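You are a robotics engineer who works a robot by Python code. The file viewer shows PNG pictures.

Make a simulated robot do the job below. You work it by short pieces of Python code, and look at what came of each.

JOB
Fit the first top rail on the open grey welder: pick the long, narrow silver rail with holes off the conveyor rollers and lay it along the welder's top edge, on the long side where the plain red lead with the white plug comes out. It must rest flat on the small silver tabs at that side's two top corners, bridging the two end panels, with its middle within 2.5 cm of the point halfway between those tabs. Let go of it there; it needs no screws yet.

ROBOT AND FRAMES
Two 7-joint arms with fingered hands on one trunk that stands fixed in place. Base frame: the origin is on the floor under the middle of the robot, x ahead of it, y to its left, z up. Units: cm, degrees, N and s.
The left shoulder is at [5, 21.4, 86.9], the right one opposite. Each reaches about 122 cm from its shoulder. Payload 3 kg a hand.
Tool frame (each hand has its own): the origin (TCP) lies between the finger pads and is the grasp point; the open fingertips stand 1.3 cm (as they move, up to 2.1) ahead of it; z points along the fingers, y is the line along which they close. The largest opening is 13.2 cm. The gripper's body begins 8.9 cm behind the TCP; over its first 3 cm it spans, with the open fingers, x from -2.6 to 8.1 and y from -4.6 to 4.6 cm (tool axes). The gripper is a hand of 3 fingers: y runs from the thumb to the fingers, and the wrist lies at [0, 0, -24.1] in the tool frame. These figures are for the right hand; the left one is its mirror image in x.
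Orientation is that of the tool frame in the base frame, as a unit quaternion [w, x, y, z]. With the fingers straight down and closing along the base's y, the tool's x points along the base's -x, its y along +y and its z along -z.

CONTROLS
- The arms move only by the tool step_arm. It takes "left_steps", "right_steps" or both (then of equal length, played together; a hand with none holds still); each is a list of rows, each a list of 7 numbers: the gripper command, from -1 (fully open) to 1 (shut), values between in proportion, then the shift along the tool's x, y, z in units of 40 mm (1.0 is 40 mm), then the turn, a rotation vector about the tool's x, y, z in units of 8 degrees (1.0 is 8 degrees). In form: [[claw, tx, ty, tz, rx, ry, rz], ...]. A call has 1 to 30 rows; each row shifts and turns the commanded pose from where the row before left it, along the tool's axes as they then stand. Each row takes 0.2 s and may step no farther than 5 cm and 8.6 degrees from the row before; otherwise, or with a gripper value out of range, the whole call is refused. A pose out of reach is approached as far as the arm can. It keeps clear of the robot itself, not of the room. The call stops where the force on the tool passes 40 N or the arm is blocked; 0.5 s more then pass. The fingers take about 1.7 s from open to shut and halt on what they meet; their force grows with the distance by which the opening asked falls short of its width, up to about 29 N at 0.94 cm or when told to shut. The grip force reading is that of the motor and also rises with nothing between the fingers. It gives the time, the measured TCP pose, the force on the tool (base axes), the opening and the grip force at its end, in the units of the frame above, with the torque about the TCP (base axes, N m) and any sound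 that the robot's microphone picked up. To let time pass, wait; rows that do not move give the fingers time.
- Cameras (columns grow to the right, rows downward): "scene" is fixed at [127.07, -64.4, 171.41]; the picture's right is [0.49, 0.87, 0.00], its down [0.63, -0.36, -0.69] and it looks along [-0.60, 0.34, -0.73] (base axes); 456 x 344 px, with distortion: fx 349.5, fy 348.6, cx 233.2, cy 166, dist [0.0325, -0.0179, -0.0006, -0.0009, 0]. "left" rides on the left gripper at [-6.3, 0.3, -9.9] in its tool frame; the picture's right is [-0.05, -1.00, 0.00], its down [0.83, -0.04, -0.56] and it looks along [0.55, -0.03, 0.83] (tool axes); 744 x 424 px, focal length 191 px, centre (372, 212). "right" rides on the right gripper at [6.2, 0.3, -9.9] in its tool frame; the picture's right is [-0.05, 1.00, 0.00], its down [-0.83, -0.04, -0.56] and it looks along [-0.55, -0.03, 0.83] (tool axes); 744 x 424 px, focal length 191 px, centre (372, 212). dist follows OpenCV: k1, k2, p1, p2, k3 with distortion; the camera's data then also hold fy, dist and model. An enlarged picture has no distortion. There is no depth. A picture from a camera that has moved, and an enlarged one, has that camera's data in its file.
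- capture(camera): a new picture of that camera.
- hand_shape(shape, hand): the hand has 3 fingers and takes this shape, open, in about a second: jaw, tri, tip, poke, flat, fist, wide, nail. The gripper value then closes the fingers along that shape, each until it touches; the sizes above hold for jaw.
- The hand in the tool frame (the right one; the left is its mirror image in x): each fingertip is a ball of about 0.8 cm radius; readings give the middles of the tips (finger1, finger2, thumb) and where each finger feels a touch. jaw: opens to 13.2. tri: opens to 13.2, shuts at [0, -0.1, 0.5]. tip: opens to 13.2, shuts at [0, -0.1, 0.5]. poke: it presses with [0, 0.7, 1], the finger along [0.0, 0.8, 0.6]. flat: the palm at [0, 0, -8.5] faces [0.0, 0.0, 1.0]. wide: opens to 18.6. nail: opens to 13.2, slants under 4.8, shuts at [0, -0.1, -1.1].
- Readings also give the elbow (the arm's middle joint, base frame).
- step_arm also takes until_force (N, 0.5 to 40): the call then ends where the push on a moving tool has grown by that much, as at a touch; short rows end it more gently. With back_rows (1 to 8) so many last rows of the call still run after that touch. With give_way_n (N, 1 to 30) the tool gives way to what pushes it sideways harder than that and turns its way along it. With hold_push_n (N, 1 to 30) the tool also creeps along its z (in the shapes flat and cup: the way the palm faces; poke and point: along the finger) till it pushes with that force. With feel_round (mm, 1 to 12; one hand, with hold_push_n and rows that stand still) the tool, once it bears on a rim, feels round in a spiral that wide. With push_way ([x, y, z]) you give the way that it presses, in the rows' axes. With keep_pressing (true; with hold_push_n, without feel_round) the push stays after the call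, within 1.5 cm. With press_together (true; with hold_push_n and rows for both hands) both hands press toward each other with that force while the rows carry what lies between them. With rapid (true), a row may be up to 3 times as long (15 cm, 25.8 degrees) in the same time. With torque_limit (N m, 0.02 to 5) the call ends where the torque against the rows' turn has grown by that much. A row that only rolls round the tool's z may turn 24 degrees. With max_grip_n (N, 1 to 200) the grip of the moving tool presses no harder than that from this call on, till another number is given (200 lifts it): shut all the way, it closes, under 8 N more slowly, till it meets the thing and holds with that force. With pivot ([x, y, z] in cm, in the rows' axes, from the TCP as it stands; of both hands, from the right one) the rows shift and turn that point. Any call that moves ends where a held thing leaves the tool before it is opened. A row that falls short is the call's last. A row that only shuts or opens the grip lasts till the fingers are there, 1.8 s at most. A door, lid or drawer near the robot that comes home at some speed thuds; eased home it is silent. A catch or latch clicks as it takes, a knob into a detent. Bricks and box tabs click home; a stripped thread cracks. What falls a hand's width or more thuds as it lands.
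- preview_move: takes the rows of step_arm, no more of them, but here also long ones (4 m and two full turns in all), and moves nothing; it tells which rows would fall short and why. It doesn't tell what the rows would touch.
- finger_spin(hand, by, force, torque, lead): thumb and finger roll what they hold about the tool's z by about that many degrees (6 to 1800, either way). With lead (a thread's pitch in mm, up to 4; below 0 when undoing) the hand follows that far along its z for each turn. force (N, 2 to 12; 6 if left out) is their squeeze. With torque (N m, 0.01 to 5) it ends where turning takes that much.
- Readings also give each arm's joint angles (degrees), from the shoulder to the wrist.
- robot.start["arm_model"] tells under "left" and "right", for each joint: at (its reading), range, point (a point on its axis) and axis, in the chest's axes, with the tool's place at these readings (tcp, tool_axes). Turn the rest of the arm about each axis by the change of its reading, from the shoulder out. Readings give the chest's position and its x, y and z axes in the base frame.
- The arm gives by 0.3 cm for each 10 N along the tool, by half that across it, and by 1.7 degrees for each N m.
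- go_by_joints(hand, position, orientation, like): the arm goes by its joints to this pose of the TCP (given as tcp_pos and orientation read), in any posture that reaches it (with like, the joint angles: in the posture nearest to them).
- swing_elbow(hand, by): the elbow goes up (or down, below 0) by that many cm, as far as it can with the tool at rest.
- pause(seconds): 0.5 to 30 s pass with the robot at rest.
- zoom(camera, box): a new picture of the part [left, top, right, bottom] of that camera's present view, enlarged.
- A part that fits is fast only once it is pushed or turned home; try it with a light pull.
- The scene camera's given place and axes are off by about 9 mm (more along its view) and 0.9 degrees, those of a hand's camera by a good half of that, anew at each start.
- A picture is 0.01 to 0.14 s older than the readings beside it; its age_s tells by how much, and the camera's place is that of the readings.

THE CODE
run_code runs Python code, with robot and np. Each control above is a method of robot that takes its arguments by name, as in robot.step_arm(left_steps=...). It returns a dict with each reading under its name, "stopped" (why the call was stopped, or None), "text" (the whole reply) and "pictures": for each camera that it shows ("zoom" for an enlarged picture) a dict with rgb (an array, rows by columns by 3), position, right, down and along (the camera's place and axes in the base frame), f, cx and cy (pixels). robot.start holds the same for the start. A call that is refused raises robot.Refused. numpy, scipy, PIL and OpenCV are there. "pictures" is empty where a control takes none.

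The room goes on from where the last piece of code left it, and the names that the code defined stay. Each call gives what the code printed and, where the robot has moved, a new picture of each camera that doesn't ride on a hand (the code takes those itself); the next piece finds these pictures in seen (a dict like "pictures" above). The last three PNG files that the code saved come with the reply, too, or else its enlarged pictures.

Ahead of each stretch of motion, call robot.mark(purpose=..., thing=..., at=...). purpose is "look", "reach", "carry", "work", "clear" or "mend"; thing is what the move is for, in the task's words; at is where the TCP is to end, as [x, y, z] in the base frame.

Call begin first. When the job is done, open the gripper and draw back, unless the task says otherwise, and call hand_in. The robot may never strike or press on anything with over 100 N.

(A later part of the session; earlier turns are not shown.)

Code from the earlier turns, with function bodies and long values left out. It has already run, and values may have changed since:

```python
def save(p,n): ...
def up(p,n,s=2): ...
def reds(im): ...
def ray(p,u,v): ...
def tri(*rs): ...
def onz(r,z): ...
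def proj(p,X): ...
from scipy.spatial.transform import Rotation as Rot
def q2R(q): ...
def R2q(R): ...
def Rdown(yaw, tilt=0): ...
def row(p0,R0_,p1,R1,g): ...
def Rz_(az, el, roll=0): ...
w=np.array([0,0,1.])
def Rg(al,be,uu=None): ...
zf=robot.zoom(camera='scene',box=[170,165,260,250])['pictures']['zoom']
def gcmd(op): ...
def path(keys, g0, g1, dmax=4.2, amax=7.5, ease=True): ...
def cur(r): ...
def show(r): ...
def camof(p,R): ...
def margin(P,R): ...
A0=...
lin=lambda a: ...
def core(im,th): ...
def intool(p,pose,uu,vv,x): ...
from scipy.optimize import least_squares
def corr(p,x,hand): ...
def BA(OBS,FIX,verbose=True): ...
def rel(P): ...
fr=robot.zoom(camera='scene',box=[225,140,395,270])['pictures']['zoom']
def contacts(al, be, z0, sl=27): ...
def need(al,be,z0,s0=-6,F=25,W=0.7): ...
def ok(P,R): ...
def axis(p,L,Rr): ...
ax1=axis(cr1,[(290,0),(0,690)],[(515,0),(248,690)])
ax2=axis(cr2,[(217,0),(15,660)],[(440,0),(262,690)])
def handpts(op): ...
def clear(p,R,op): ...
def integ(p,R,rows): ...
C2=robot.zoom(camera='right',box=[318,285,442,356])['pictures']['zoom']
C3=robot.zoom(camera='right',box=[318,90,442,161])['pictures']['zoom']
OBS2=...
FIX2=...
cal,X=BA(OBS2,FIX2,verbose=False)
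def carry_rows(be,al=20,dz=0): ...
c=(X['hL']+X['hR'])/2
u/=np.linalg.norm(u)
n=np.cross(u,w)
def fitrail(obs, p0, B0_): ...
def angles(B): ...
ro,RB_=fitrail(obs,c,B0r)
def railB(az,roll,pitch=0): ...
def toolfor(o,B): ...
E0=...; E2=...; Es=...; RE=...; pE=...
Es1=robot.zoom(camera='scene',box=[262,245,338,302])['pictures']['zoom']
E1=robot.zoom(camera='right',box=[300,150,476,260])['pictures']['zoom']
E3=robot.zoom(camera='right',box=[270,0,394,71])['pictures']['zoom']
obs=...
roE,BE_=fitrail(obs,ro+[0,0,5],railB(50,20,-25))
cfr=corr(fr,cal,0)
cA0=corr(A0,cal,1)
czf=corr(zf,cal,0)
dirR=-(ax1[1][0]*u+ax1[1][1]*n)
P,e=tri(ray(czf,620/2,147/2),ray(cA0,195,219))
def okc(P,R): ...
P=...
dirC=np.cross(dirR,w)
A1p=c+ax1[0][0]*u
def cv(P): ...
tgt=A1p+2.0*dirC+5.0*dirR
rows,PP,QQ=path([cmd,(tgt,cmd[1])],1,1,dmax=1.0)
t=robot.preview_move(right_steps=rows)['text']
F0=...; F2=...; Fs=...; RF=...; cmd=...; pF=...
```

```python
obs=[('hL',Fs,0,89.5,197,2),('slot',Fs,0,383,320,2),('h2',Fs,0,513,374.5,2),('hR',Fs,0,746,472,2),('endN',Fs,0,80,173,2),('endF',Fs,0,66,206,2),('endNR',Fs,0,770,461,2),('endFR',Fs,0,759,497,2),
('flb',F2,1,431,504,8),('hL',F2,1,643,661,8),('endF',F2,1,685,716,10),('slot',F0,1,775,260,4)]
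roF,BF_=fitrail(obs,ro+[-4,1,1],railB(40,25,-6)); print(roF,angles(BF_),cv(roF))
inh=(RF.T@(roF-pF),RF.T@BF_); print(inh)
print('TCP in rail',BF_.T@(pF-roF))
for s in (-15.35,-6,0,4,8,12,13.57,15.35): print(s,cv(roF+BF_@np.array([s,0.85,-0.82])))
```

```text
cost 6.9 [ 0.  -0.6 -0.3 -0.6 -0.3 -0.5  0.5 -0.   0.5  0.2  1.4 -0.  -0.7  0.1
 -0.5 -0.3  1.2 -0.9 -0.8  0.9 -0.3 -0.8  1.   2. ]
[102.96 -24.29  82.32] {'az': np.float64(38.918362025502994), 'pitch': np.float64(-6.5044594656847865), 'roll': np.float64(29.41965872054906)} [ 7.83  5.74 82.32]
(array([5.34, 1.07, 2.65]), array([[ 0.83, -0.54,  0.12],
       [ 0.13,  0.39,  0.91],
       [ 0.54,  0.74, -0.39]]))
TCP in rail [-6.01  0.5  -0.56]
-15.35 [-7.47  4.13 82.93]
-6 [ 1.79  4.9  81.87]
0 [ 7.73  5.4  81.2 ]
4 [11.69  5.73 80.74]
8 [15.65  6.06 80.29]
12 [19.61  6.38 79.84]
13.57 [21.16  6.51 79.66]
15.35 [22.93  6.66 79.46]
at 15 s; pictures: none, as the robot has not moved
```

```python
def fromcv(x,y,z): P=A1p+x*dirC+y*dirR; P[2]=z; return P
ZAX=81.17-0.82-2.4
def clear2(p,R,op):
    pts=[(cv(p+R@q),r_) for q,r_ in handpts(op)]
    pts+= [(cv(p+R@np.array([x,y,z])),0.0) for x in (-2.8,2.8) for y in (-4.6,4.6) for z in (-9,-14)]
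    out=[round(float(min(np.hypot(q[0]-x0,q[2]-ZAX)-2.4-r_ for q,r_ in pts)),2) for x0 in (-14,0)]
    out.append(round(float(min(np.hypot(max(24.9-q[1],0),max(q[2]-82.5,0))-r_ for q,r_ in pts)),2))
    return out
def yawed(R,a): return Rot.from_euler('z',a,degrees=True).as_matrix()@R
off=cmd[0]-pF; print(off,cv(pF))
R0c=cmd[1]
keys=[cmd,(fromcv(-1.2,7.3,82.2)+off,yawed(R0c,-4)),(fromcv(-4.3,10,81.15)+off,yawed(R0c,-9)),(fromcv(-6.5,12.2,80.85)+off,yawed(R0c,-12)),(fromcv(-9.4,15,80.8)+off,yawed(R0c,-15))]
rows,PP,QQ=path(keys,1,1,dmax=1.3)
for p,R in zip(PP,QQ): print(cv(p-off),clear2(p-off,R,0.6))
print('open',clear2(PP[-1]-off,QQ[-1],3.5),clear2(PP[-1]-off,QQ[-1],4.5))
print(robot.preview_move(right_steps=rows)['text'])
```

```text
[0.2  0.04 0.13] [ 1.81  5.08 82.27]
[ 1.81  5.08 82.27] [8.62, 0.54, 12.14]
[ 1.29  5.45 82.3 ] [8.33, 0.36, 11.78]
[ 0.27  6.19 82.33] [7.76, 0.17, 11.06]
[-0.74  6.94 82.27] [7.19, 0.18, 10.3]
[-1.72  7.71 82.07] [6.56, 0.33, 9.46]
[-2.65  8.5  81.75] [5.89, 0.61, 8.56]
[-3.56  9.3  81.4 ] [5.24, 1.06, 7.64]
[-4.45 10.15 81.11] [4.68, 1.62, 6.72]
[-5.34 11.03 80.94] [3.94, 2.11, 5.86]
[-6.23 11.93 80.86] [3.25, 2.76, 5.08]
[-7.12 12.81 80.83] [2.59, 3.5, 4.4]
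[-8.03 13.69 80.81] [1.98, 4.3, 3.66]
[-8.94 14.57 80.8 ] [1.42, 5.13, 2.82]
[-9.4 15.  80.8] [1.17, 5.55, 2.39]
open [0.85, 5.86, 2.16] [0.71, 5.98, 2.08]
every row is in reach
right fingertips at the last pose, as now bent (base frame): [[85.1, -26.2, 81.5], [83.4, -27.7, 80.6], [83.2, -25.7, 80.0]]
at 15 s; pictures: scene
```

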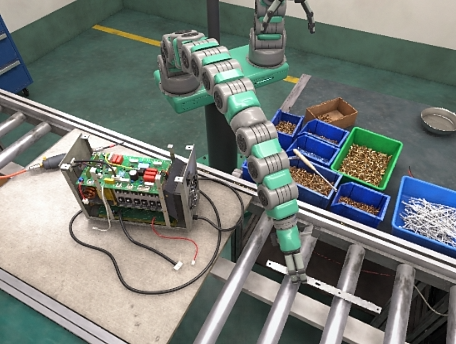

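```python
keys=[cmd,(fromcv(-1.2,7.3,82.5)+off,yawed(R0c,-4)),(fromcv(-4.3,10,81.3)+off,yawed(R0c,-9)),(fromcv(-6.7,12.2,81.0)+off,yawed(R0c,-12)),(fromcv(-9.7,15,80.85)+off,yawed(R0c,-15))]
rows,PP,QQ=path(keys,1,1,dmax=1.3)
print([clear2(p-off,R,0.6)[1] for p,R in zip(PP,QQ)])
robot.mark(purpose='mend',thing='the long, narrow silver rail',at=[float(x) for x in PP[-1]])
r=robot.step_arm(right_steps=rows); show(r); cmd=integ(*cmd,rows)
pG,RG_=cur(r); print(cv(pG))
G0=robot.capture(camera='right')['pictures']['right']; up(G0,'G0.png')
G2=robot.zoom(camera='right',box=[300,290,424,370])['pictures']['zoom']; up(G2,'G2.png',2)
Gs=robot.zoom(camera='scene',box=[220,195,370,309])['pictures']['zoom']; up(Gs,'Gs.png')
```

```text
[0.54, 0.42, 0.36, 0.46, 0.6, 0.81, 1.19, 1.76, 2.3, 3.0, 3.78, 4.59, 5.42, 5.85]
stopped None
time_s 18.2
right_tcp_pos [83.28, -26.32, 80.87]
right_orientation [0.233, 0.87, 0.352, 0.255]
right_ft_force [0.3, -0.8, 0.9]
right_moment [0.04, -0.18, -0.04]
right_opening 0.7
right_grasp_force 9.5
right_shape jaw
right_fingertips [[1.18, 1.31, 0.47], [-1.11, 0.91, 0.38], [-0.05, -0.93, 0.28]]
right_touch [[1.21, 0.78, 0.73], [-0.78, 0.51, -0.09], [-0.11, -0.51, -0.1]]
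right_joint angles [15.7, 16.1, -18.9, 21.3, -10.5, 2.6, 77.3]
right_elbow [48.81, -16.02, 120.33]
right joints allow a turn about the tool's z of [120.0, -300.0]
[-9.59 15.11 80.87]
at 18 s; pictures: scene, G0.png, G2.png, Gs.png
```

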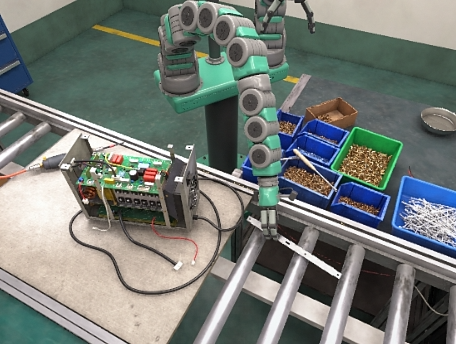

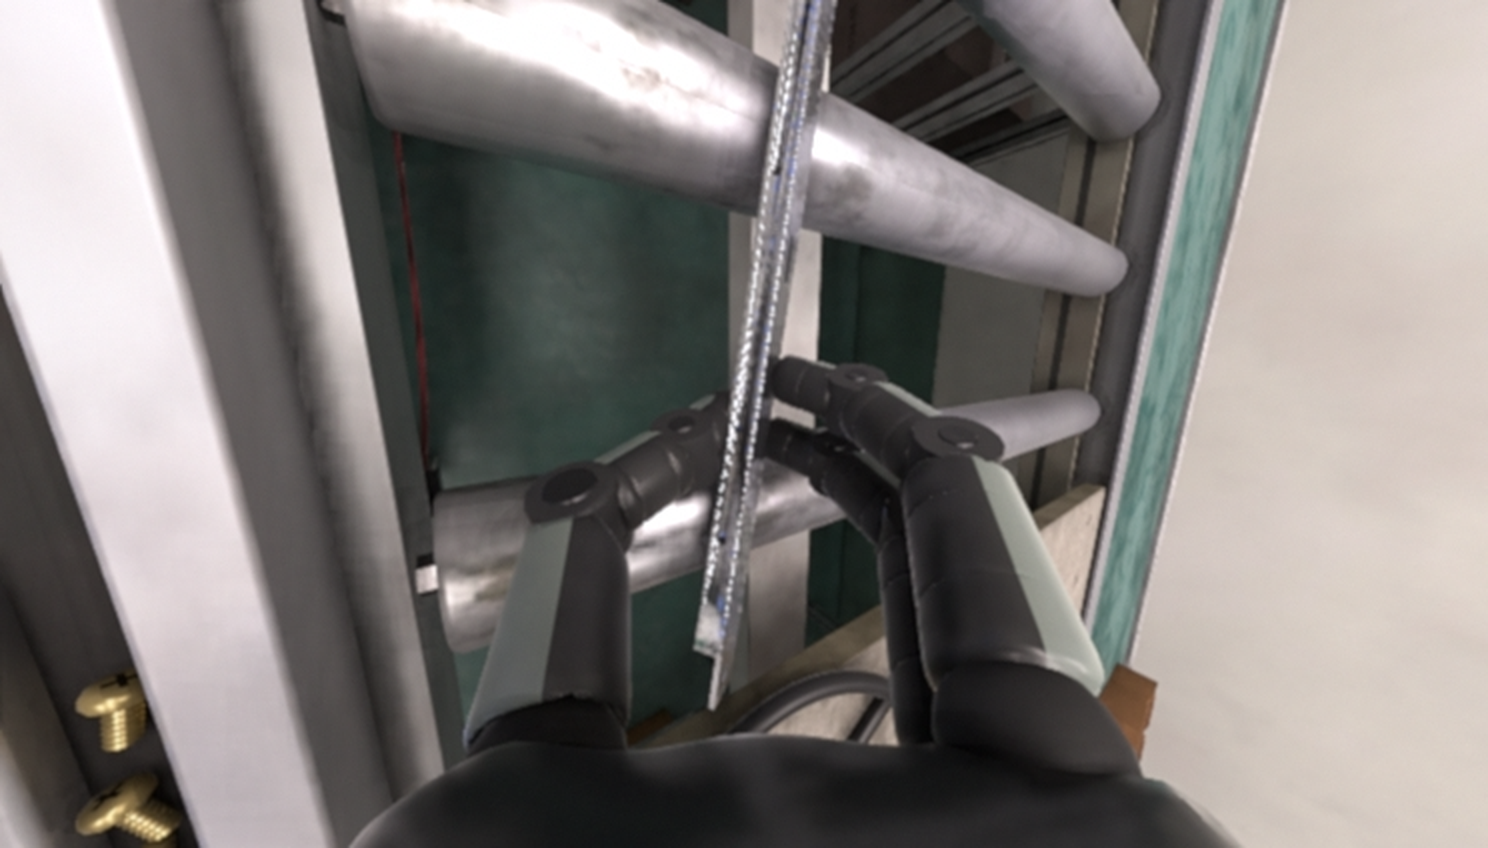

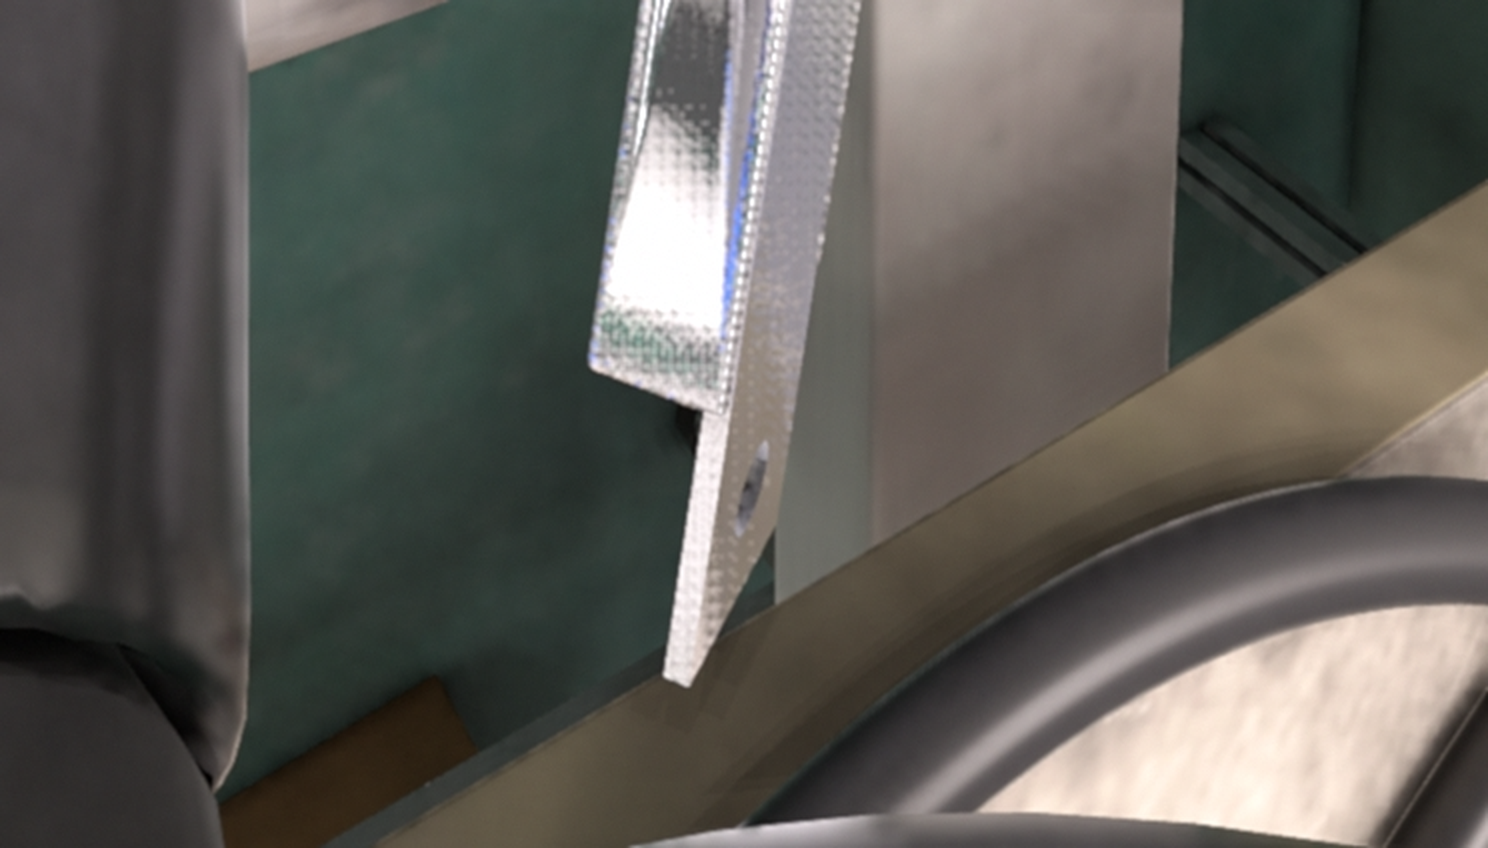

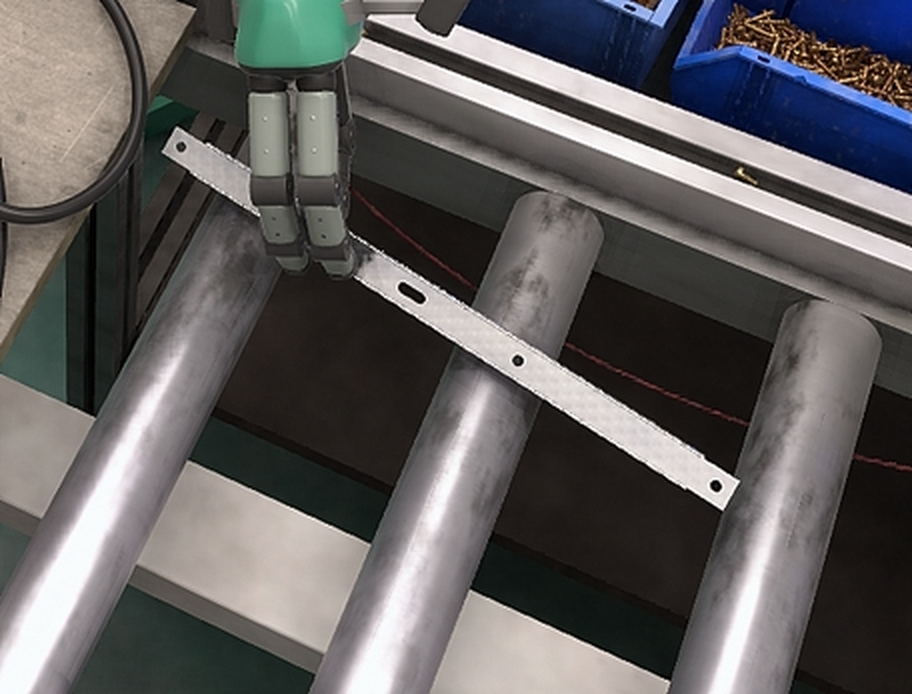

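```python
obs=[('hL',Gs,0,180.5,147,2),('slot',Gs,0,411,293.5,2),('h2',Gs,0,517,361,2),('hR',Gs,0,716,486,2),('endN',Gs,0,178,127,2),('endF',Gs,0,162,153,2),('endNR',Gs,0,741,482,2),('endFR',Gs,0,725,510,2),
('flb',G2,1,590,368,8),('hL',G2,1,753,488,8),('endN',G2,1,690,688,8),('endF',G2,1,778,522,10)]
roG,BG_=fitrail(obs,fromcv(-3.6,14,81.3),railB(22,30,0)); print(roG,angles(BG_),cv(roG))
print('TCP in rail',BG_.T@(pG-roG))
for s in (-15.35,-13.57,-10,0,4,15.35): print(s,cv(roG+BG_@np.array([s,0.85,-0.82])))
az=angles(BG_)['az']; uu=np.array([np.cos(np.radians(az)),np.sin(np.radians(az)),0])
P=roG.copy(); P[2]=81.2
print([(al,next((be for be in range(0,45,4) if okc(P,Rg(al,be,uu))),None)) for al in (0,3,6,9)])
```

```text
cost 9.9 [ 1.3 -0.2  0.8 -0.4  0.6 -0.5 -0.6 -0.3  0.7 -0.2  1.3 -0.3 -2.  -1.1
 -2.3 -0.7  0.9 -0.7 -0.2  0.4  0.4 -0.8  0.1 -0.5]
[ 88.67 -23.67  81.03] {'az': np.float64(23.90975894558704), 'pitch': np.float64(-2.2201734000978606), 'roll': np.float64(36.64797296527145)} [-3.65 14.27 81.03]
TCP in rail [-5.99  0.42 -0.18]
-15.35 [-18.82  16.83  80.46]
-13.57 [-17.07  16.51  80.39]
-10 [-13.56  15.87  80.26]
0 [-3.72 14.09 79.87]
4 [ 0.21 13.38 79.71]
15.35 [11.37 11.36 79.27]
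[(0, 12), (3, 4), (6, 0), (9, 0)]
at 18 s; pictures: scene
```

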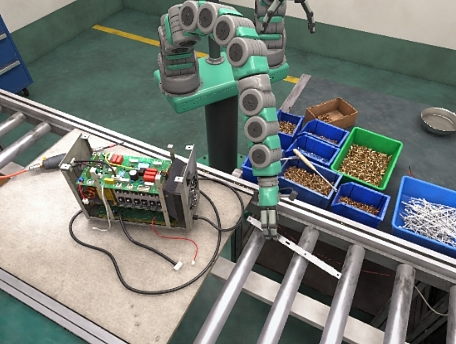

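```python
rows=[[gcmd(o),0,0,0,0,0,0] for o in (1.0,1.6,2.3,3.1,3.9,4.8)]
robot.mark(purpose='mend',thing='the long, narrow silver rail',at=[float(x) for x in pG])
r=robot.step_arm(right_steps=rows); show(r)
pH,RH=cur(r)
H0=robot.capture(camera='right')['pictures']['right']; up(H0,'H0.png')
H2=robot.zoom(camera='right',box=[300,280,424,360])['pictures']['zoom']; up(H2,'H2.png',2)
Hs=robot.zoom(camera='scene',box=[220,195,370,309])['pictures']['zoom']; up(Hs,'Hs.png')
```

```text
stopped None
time_s 21.2
right_tcp_pos [83.3, -26.33, 80.86]
right_orientation [0.232, 0.87, 0.354, 0.253]
right_ft_force [-0.4, 0.3, -0.4]
right_mean force [0.16, 0.01, 0.19]
right_moment [0.0, -0.01, 0.02]
right_opening 4.71
right_grasp_force 0.0
right_shape jaw
right_fingertips [[1.18, 3.22, 0.52], [-1.24, 3.06, 0.46], [0.1, -3.29, 0.4]]
right_joint angles [15.5, 16.1, -18.6, 21.3, -10.7, 2.7, 76.9]
right_elbow [48.84, -16.32, 120.12]
right joints allow a turn about the tool's z of [120.0, -300.0]
at 21 s; pictures: scene, H0.png, H2.png, Hs.png
```

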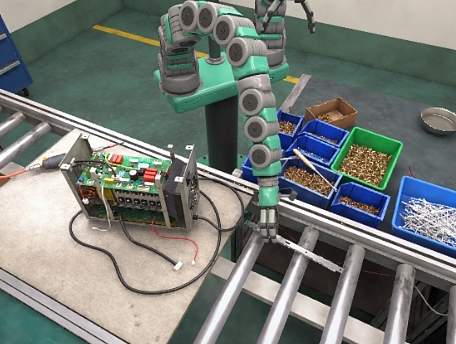

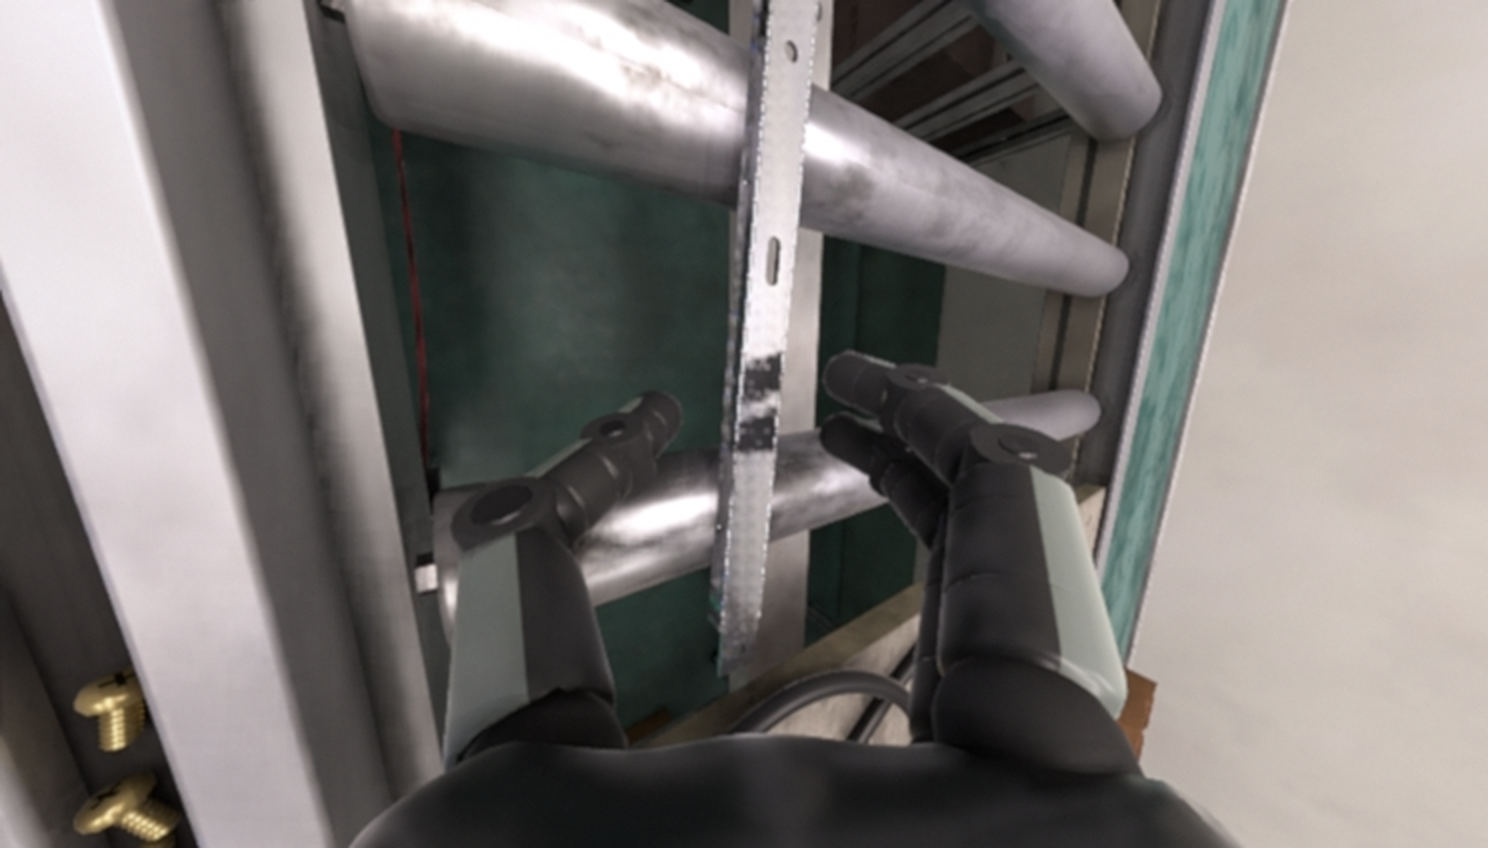

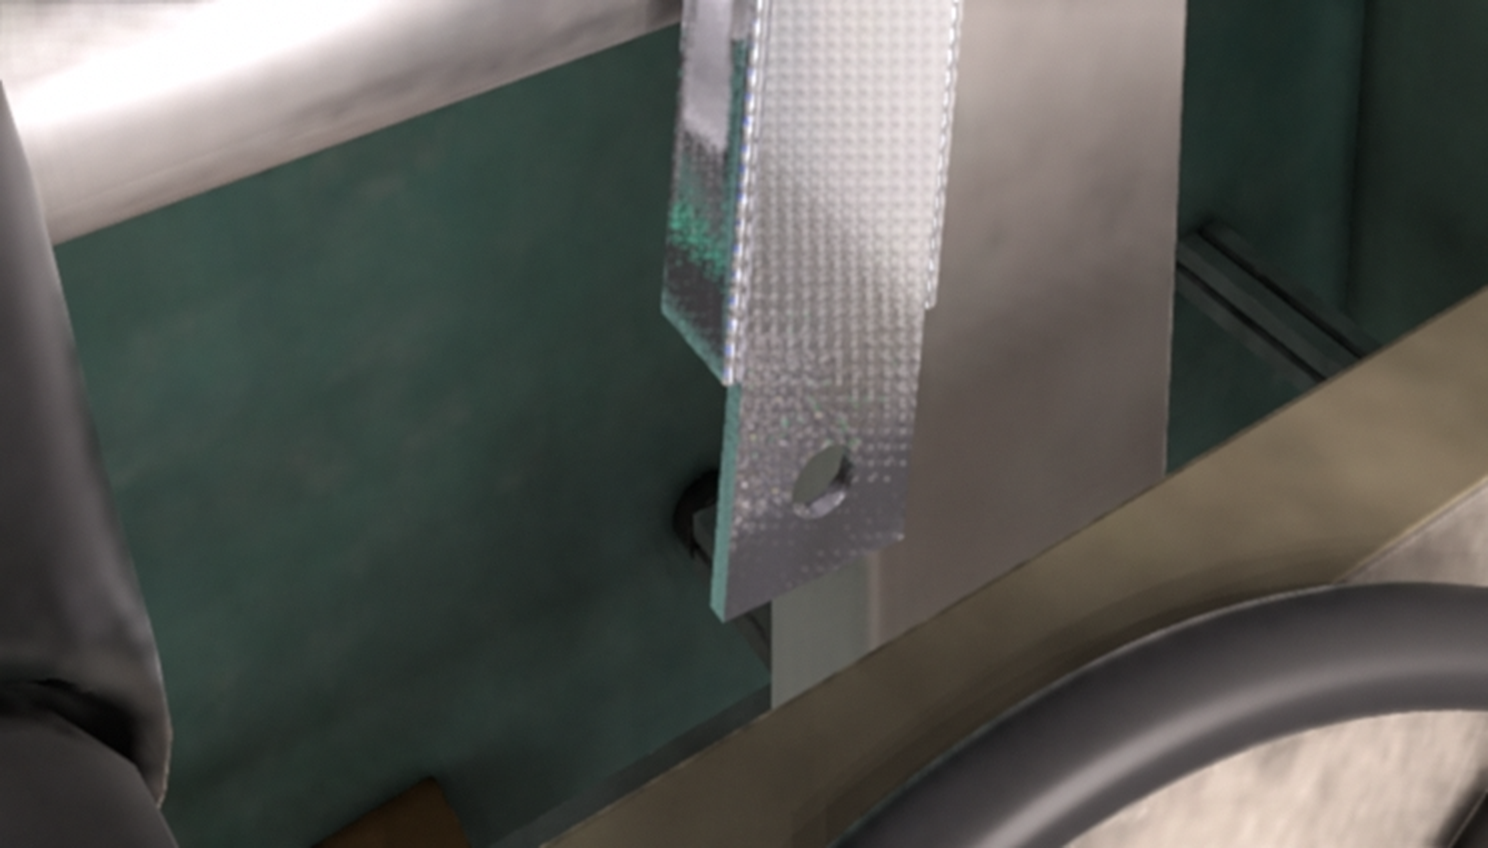

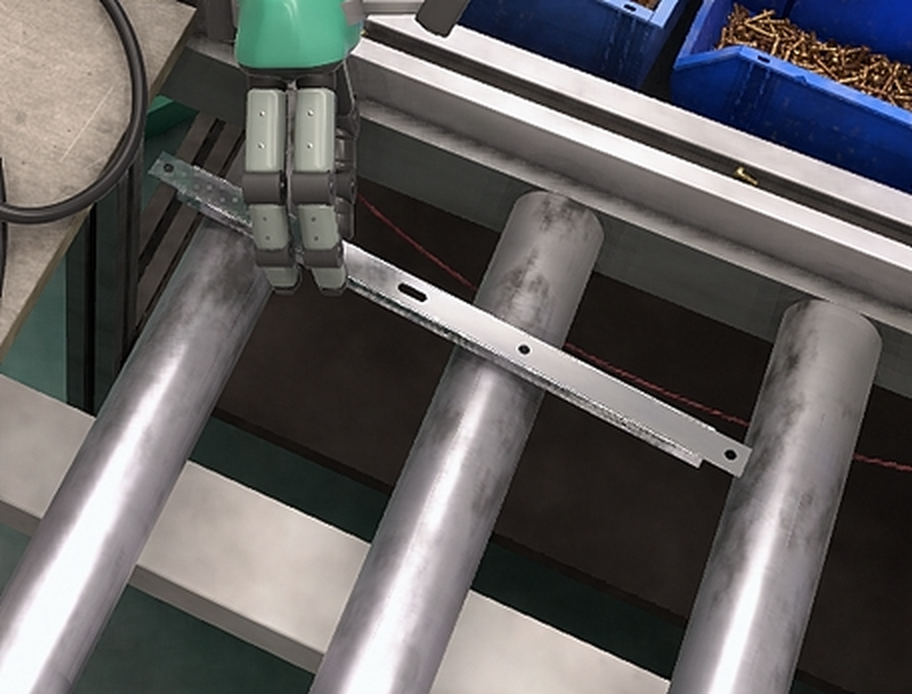

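```python
obsH=[('hL',Hs,0,168,168,2),('slot',Hs,0,412,292,2),('h2',Hs,0,524,349.5,2),('hR',Hs,0,731,455,2),('endNR',Hs,0,751,449,2),('endFR',Hs,0,741,477,2),
('flb',H2,1,662,311,8),('hL',H2,1,822,480,8),('endN',H2,1,724,622,8),('endF',H2,1,903,537,10),('slot',H0,1,774,261,2),('h2',H0,1,791,51,2)]
roH,BH_=fitrail(obsH,fromcv(-3.6,14,81.3),railB(28,0,0)); print(roH,angles(BH_),cv(roH))
pts=[onz(ray(corr(Hs,cal,0),a/2,b/2),81.17) for a,b in ((168,168),(731,455))]; print(pts,np.linalg.norm(pts[1]-pts[0]),(pts[0]+pts[1])/2)
pts2=[onz(ray(corr(p,cal,1),a/2,b/2),81.17) for p,a,b in ((H2,822,480),(H0,774,261),(H0,791,51))]; print(pts2,np.linalg.norm(pts2[2]-pts2[0]),np.linalg.norm(pts2[1]-pts2[0]))
cH=(pts[0]+pts[1])/2; uH=(pts[1]-pts[0]); uH/=np.linalg.norm(uH); nH=np.cross(uH,w); print(np.degrees(np.arctan2(uH[1],uH[0])))
def margin2(P,R):
    lo,hi=-2,4
    for _ in range(5):
        m=(lo+hi)/2
        if okc(P+np.array([m,0,0]),R): lo=m
        else: hi=m
    return round(lo,1)
for al,be in [(4,2),(6,0),(6,3),(8,0),(8,3)]:
    R=Rg(al,be,uH); P=cH-0.3*uH-0.41*w-0.4*R[:,2]; print(al,be,margin2(P,R),clear2(P,R,3.5))
```

```text
cost 4.1 [ 1.7  0.2  1.   0.3  0.7 -0.   0.3 -0.1  0.5  0.  -0.3 -0.6  0.4  0.1
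  0.1  0.7 -0.1 -0.2 -0.2 -0.4 -0.3  0.7  0.5  1.1]
[ 88.64 -23.49  81.05] {'az': np.float64(28.98367689383647), 'pitch': np.float64(-0.036956444384877364), 'roll': np.float64(1.5648749606419192)} [-3.57 14.44 81.05]
[array([ 75.77, -30.78,  81.17]), array([101.49, -16.48,  81.17])] 29.43316433822055 [ 88.63 -23.63  81.17]
[array([ 75.9 , -30.44,  81.17]), array([ 87.54, -24.01,  81.17]), array([ 92.49, -21.2 ,  81.17])] 18.986174149825715 13.29628448832728
29.063122233176976
4 2 0.4 [5.85, 0.95, 5.34]
6 0 0.8 [5.82, 0.92, 5.54]
6 3 1.6 [5.85, 1.01, 5.21]
8 0 1.6 [5.81, 0.95, 5.52]
8 3 2.1 [5.85, 1.04, 5.19]
at 21 s; pictures: scene
```

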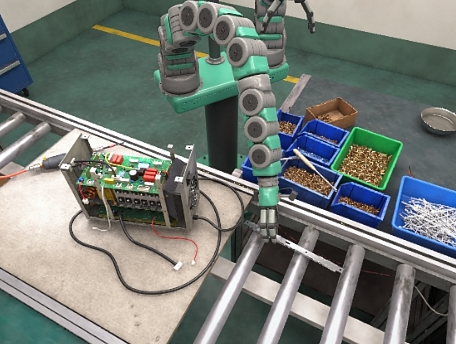

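```python
cH=np.array([88.64,-23.53,80.97])
def clearrail(p,R,op,cc,uu):
    nn=np.cross(uu,w); best=9
    for q,r_ in handpts(op):
        d=p+R@q-cc; a=np.array([d@nn,d[2]+0.41]); e=np.maximum(np.abs(a)-[0.85,0.41],0); best=min(best,np.linalg.norm(e)-r_)
    return round(float(best),2)
R2=Rg(6,0,uH); G2p=cH-0.2*uH-0.43*w-0.45*R2[:,2]; print(G2p)
off=cmd[0]-pH; print(off,np.degrees(Rot.from_matrix(cmd[1].T@RH).as_rotvec()))
midk=(cH-3.0*uH+1.0*w+off,Rg(13,16,uH))
rows,PP,QQ=path([cmd,midk,(G2p+off,R2)],gcmd(4.8),gcmd(3.6),dmax=1.5,amax=6)
for p,R,k in zip(PP[1:],QQ[1:],rows): op=(1-k[0])*6.6; print((p-off),clear2(p-off,R,op),clearrail(p-off,R,op,cH,uH))
t=robot.preview_move(right_steps=rows)['text']; print(t)
if 'every row' in t:
    robot.mark(purpose='reach',thing='the long, narrow silver rail',at=[float(x) for x in G2p])
    r=robot.step_arm(right_steps=rows,until_force=8); show(r); cmd=integ(*cmd,rows)
    pI,RI=cur(r); rI=r; print(np.degrees(Rot.from_matrix(R2.T@RI).as_rotvec()))
    I0=robot.capture(camera='right')['pictures']['right']; up(I0,'I0.png')
    I1=robot.zoom(camera='right',box=[290,150,466,250])['pictures']['zoom']; up(I1,'I1.png',2)
    Is=robot.zoom(camera='scene',box=[255,215,331,272])['pictures']['zoom']; up(Is,'Is.png')
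```

```text
[ 88.42 -23.65  80.99]
[ 0.16 -0.1   0.12] [ 0.17  0.21 -0.1 ]
[ 83.62 -26.18  81.08] [1.2, 5.98, 2.22] 1.24
[ 84.25 -25.88  81.49] [2.43, 5.35, 2.61] 0.99
[ 84.91 -25.56  81.81] [3.43, 4.69, 3.02] 0.93
[ 85.61 -25.2   81.97] [3.89, 4.01, 3.58] 0.95
[ 86.38 -24.79  81.91] [4.38, 3.27, 4.15] 0.97
[ 87.19 -24.35  81.62] [4.93, 2.47, 4.67] 0.97
[ 88.01 -23.89  81.21] [5.56, 1.29, 5.15] 0.96
[ 88.42 -23.65  80.99] [5.92, 0.69, 5.39] 0.95
every row is in reach
right fingertips at the last pose, as now bent (base frame): [[91.0, -25.9, 80.6], [88.9, -27.0, 80.3], [86.8, -20.8, 80.6]]
stopped None
time_s 24.5
right_tcp_pos [88.16, -23.71, 80.97]
right_orientation [-0.014, 0.966, 0.252, 0.051]
right_ft_force [0.2, -0.6, 0.1]
right_moment [0.01, 0.02, 0.03]
right_opening 3.67
right_grasp_force 0.1
right_shape jaw
right_fingertips [[1.2, 2.73, 0.53], [-1.23, 2.57, 0.51], [0.0, -2.68, 0.38]]
right_joint angles [2.5, 31.0, 0.3, -5.9, 3.4, 35.2, 58.6]
right_elbow [60.4, -24.39, 107.79]
right joints allow a turn about the tool's z of [0.0, 0.0]
[ 0.1   0.06 -0.17]
at 24 s; pictures: scene, I0.png, I1.png, Is.png
```

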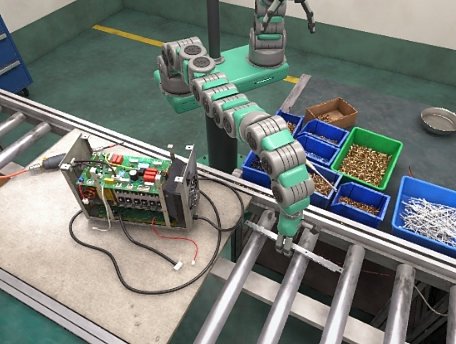

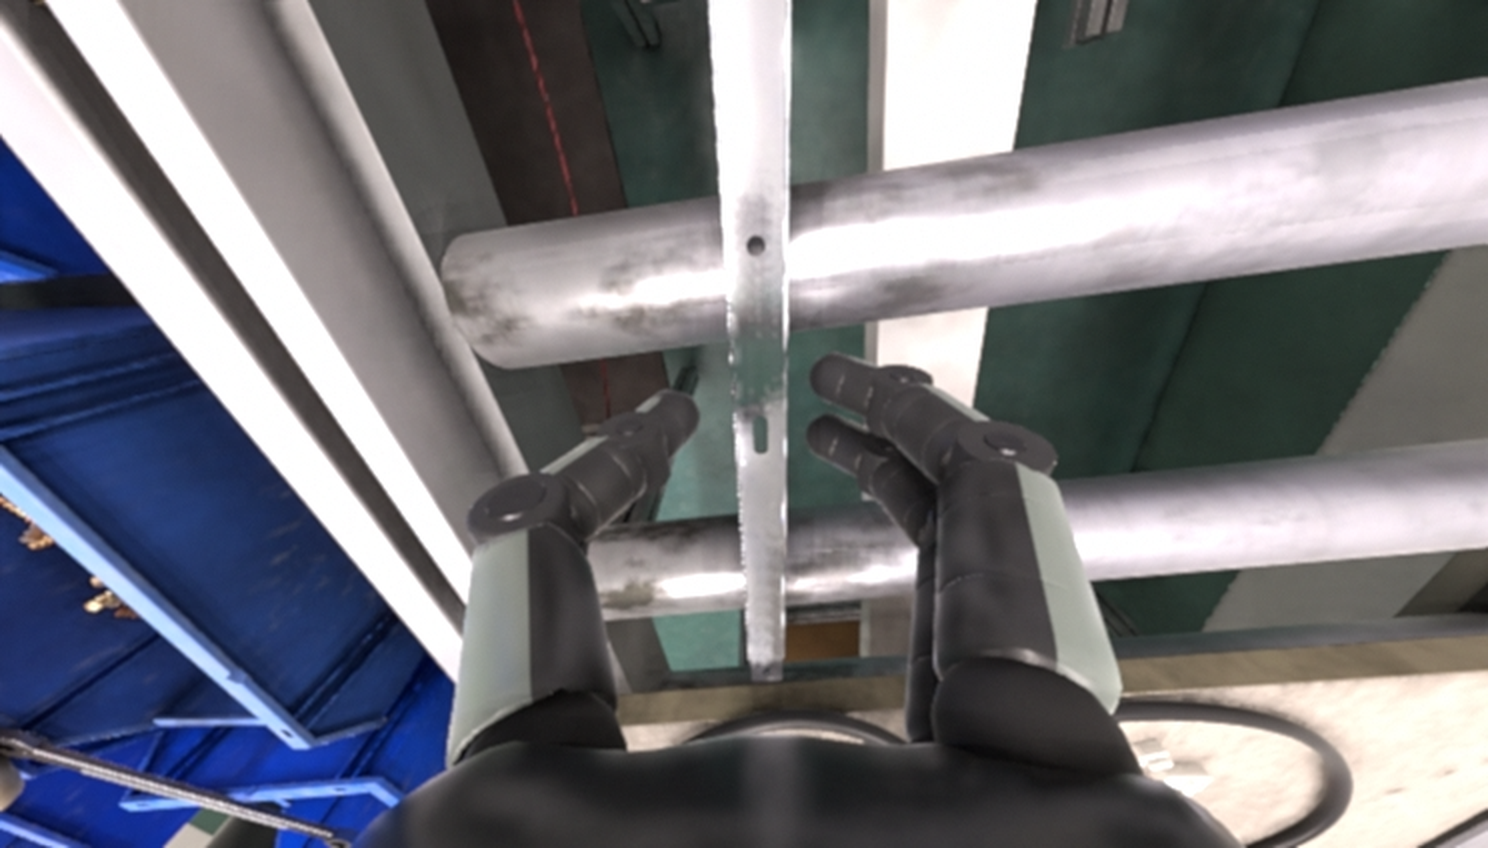

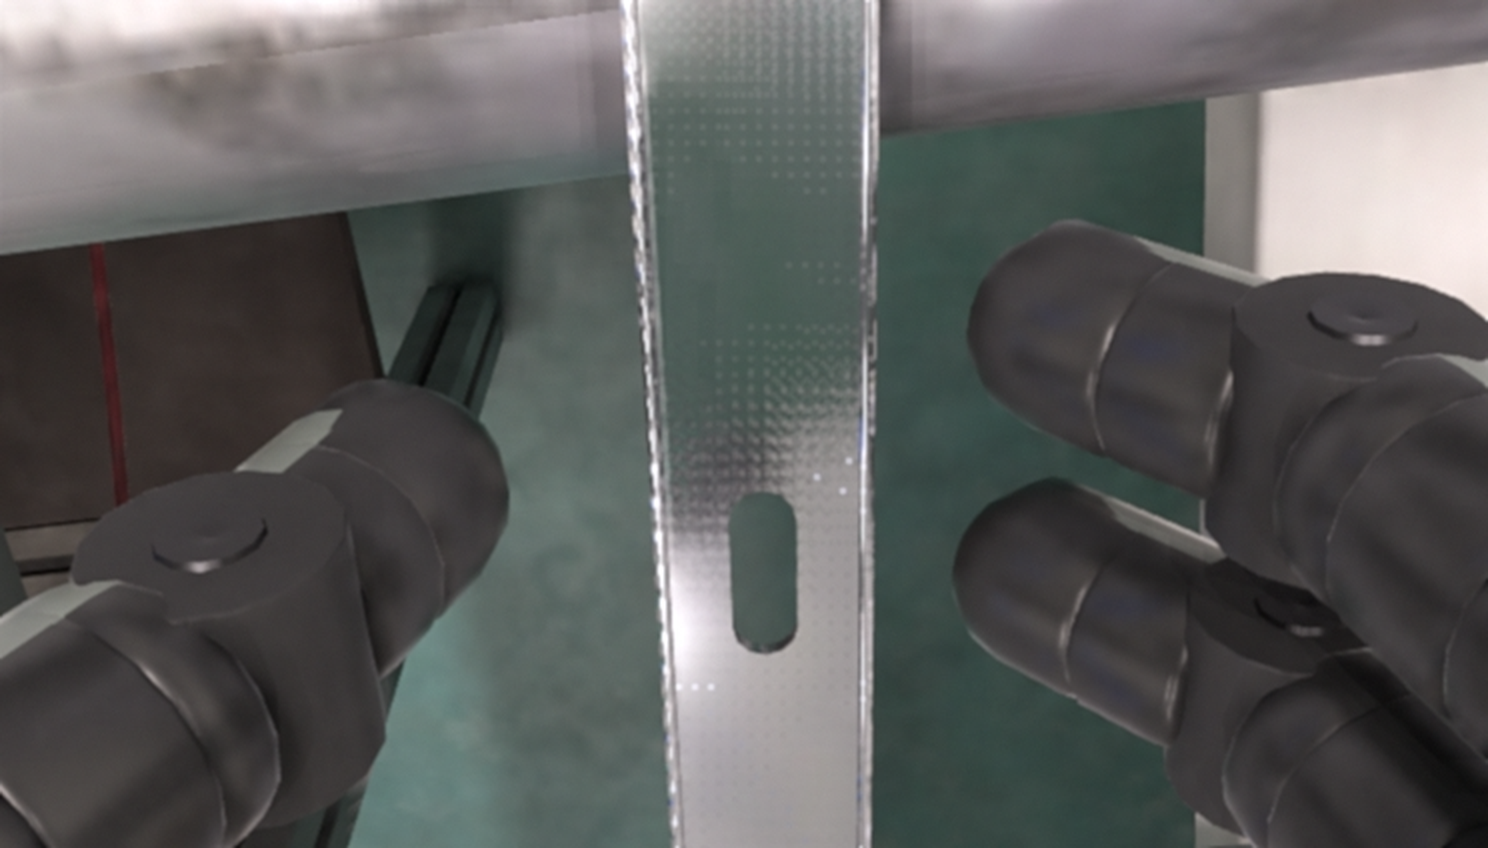

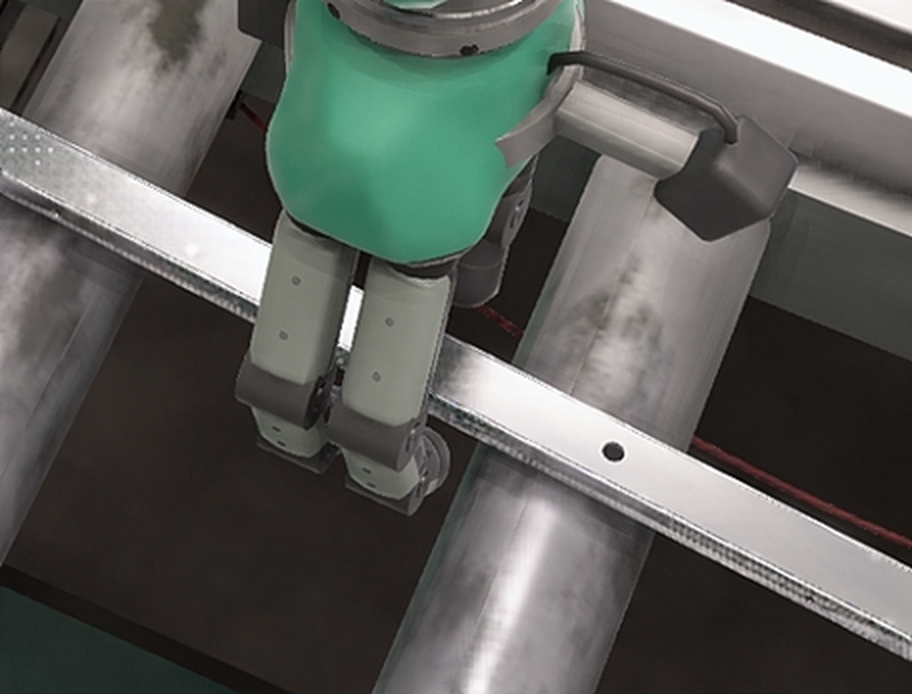

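```python
I2=robot.zoom(camera='right',box=[320,290,444,361])['pictures']['zoom']; up(I2,'I2.png',2)
I3=robot.zoom(camera='right',box=[316,90,440,161])['pictures']['zoom']; up(I3,'I3.png',2)
obsI=[o for o in obsH if o[2]==0]+[('h2',Is,0,613,451,2),('slot',I1,1,763,572,8),('h2',I0,1,756,244,1.5)]
roI,BI_=fitrail(obsI,cH,railB(29,0,0)); print(roI,angles(BI_))
for q in rI['right_fingertips']: print(BI_.T@(pI+RI@np.array(q)-roI))
```

```text
cost 10.8 [ 1.   0.7  0.9  0.7  0.7  0.4  0.7  0.4  0.9  0.4  0.1 -0.   1.5  1.6
  0.   2.  -0.5  2.7]
[ 88.77 -23.64  81.28] {'az': np.float64(29.189171116111556), 'pitch': np.float64(-0.17141968906322927), 'roll': np.float64(2.6758629638901823)}
[ 0.69  2.52 -0.59]
[-1.73  2.38 -0.84]
[-0.53 -2.88 -0.82]
at 24 s; pictures: I2.png, I3.png
```

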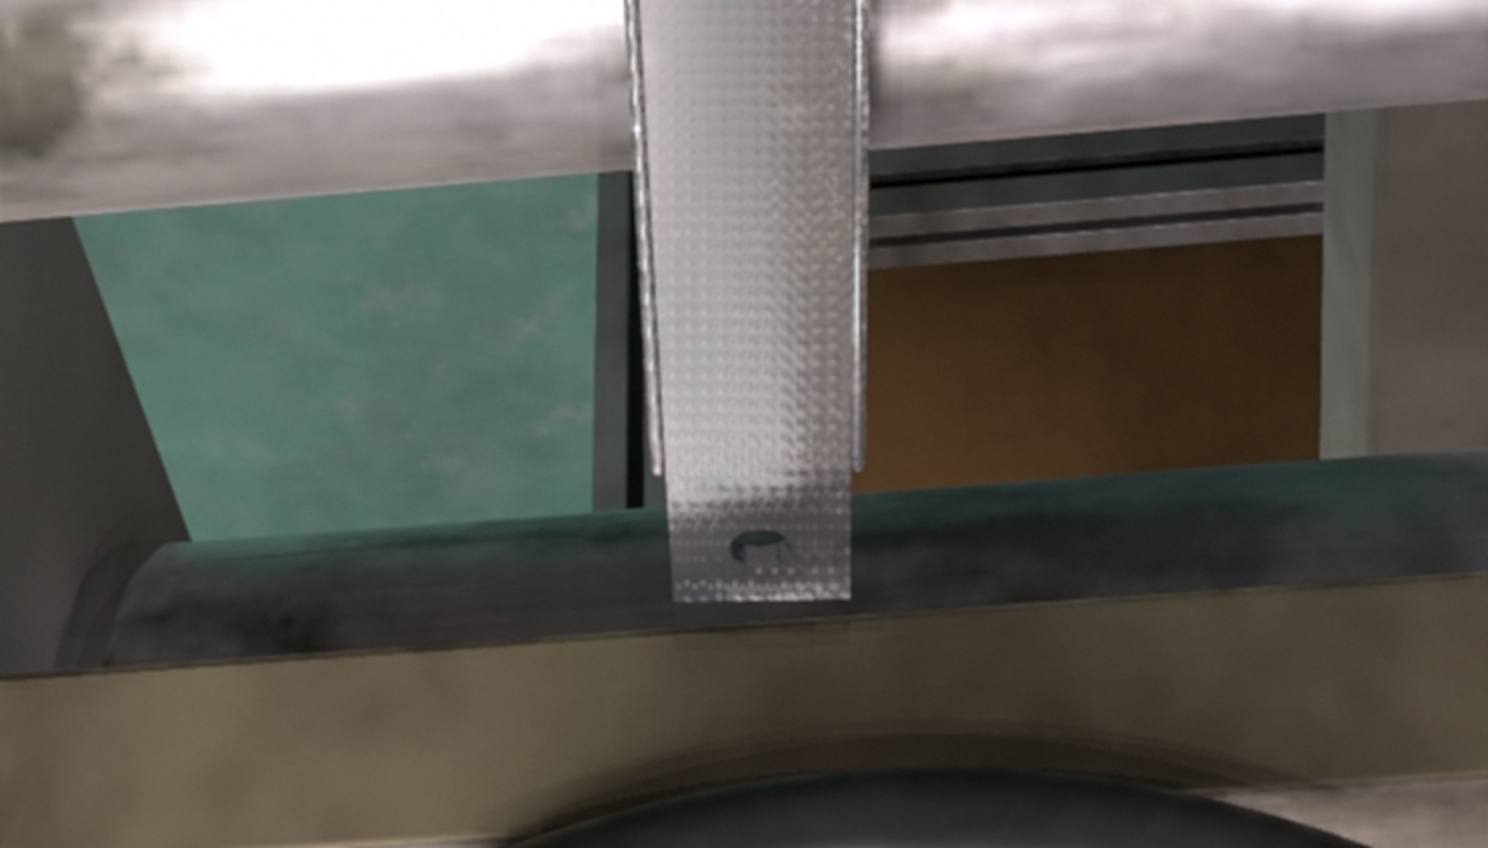

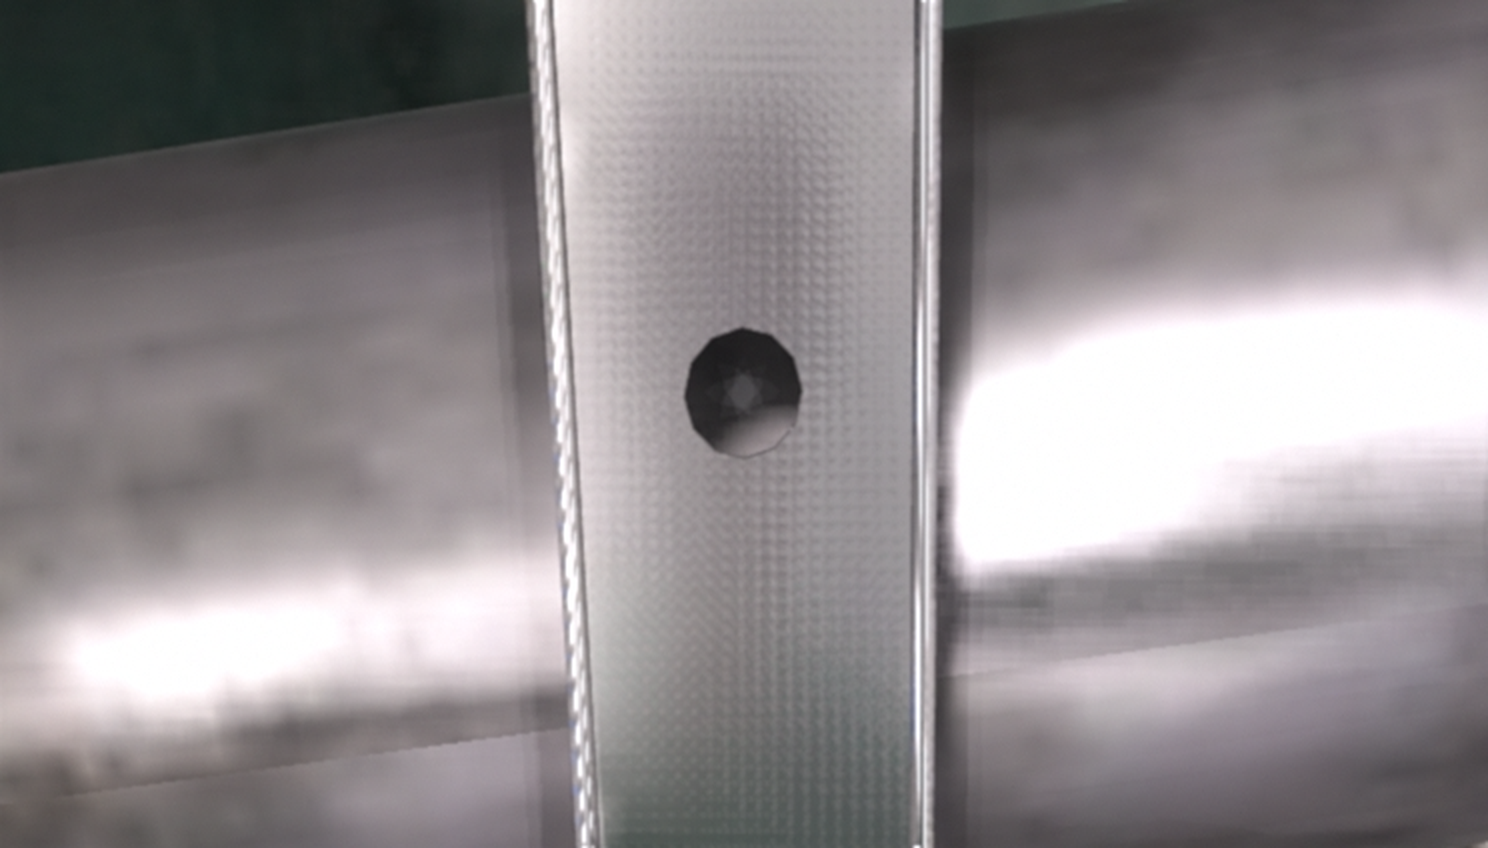

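```python
OBS3=OBS2+[('hL',C2,1,825,467,8),('slot',C3,1,757,478,8),
('hL2',Hs,0,168,168,1.5),('slot2',Hs,0,412,292,1.5),('h22',Hs,0,524,349.5,1.5),('hR2',Hs,0,731,455,1.5),('h22',Is,0,613,451,2),
('hL2',H2,1,822,480,12),('slot2',H0,1,774,261,2),('h22',H0,1,791,51,2),('hL2',I2,1,761,549,10),('slot2',I1,1,763,572,10),('h22',I3,1,743,393,16)]
FT=np.array(rI['right_fingertips'])
FIX3=FIX2+[(pI+RI@FT[0],I1,1,1066,328,20),(pI+RI@FT[1],I1,1,1036,572,20),(pI+RI@FT[2],I1,1,414,483,20)]
def BA2(OBS,FIX,extra=None):
    names=sorted({o[0] for o in OBS}); X0={}
    for nm in names:
        rs=[ray(o[1],o[3]/2,o[4]/2) for o in OBS if o[0]==nm]
        X0[nm]=tri(*rs)[0] if len(rs)>1 else onz(rs[0],81.3 if nm.startswith('hR') else 100)
    def res(x):
        X={nm:x[12+3*i:15+3*i] for i,nm in enumerate(names)}
        out=[x[0:3]/np.array([.6,.6,1.0]),x[3:6]/0.6,x[6:9]/0.45,x[9:12]/0.35]
        for nm,p,h,a,b,s in OBS: out.append((proj(corr(p,x,h),X[nm])*2-[a,b])/s)
        for P,p,h,a,b,s in FIX: out.append((proj(corr(p,x,h),P)*2-[a,b])/s)
        for g in (['hL','slot','h2','hR','hL2','slot2','h22','hR2'],['farL','farR','nearL','nearR'],['sp1','sp2'],['pcbNL','pcbNR']):
            out.append([(X[k][2]-X[g[0]][2])/0.04 for k in g[1:]])
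        out.append([(np.linalg.norm(X[k]-X['hL'])-np.linalg.norm(X[k+'2']-X['hL2']))/0.03 for k in ('slot','h2','hR')])
        return np.concatenate(out)
    s=least_squares(res,np.r_[np.zeros(12),np.concatenate([X0[k] for k in names])]); x=s.x
    return x[:12],{nm:x[12+3*i:15+3*i] for i,nm in enumerate(names)},s.cost
for F in (FIX3,[]):
    cl,XX,cost=BA2(OBS3,F); print(round(cost,1),cl,XX['hL2'],XX['hR2'],XX['nearL'],XX['nearR'])
    cc=(XX['hL2']+XX['hR2'])/2; uu=XX['hR2']-XX['hL2']; print(np.linalg.norm(uu)); uu/=np.linalg.norm(uu); Bm=np.c_[uu,np.cross(uu,w),w]
    print([Bm.T@(pI+RI@q-cc) for q in FT])
```

```text
24.5 [-0.65 -0.15  0.6  -0.21  0.04 -0.27 -0.35  0.02 -0.94  0.39  0.2  -0.15] [ 75.85 -30.75  81.  ] [101.59 -16.49  81.01] [ 43.25 -64.56 105.65] [ 61.23 -41.33 105.66]
29.424747099936315
[array([ 0.73,  2.53, -0.44]), array([-1.69,  2.38, -0.68]), array([-0.51, -2.87, -0.41])]
8.9 [-0.46  0.16  0.55 -0.18 -0.   -0.29 -0.34 -0.19 -0.78  0.4   0.26 -0.12] [ 76.05 -30.72  80.82] [101.81 -16.46  80.83] [ 43.24 -64.57 105.29] [ 61.28 -41.25 105.31]
29.440568967305126
[array([ 0.53,  2.46, -0.26]), array([-1.89,  2.31, -0.5 ]), array([-0.71, -2.95, -0.23])]
at 24 s; pictures: none, as the robot has not moved
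```

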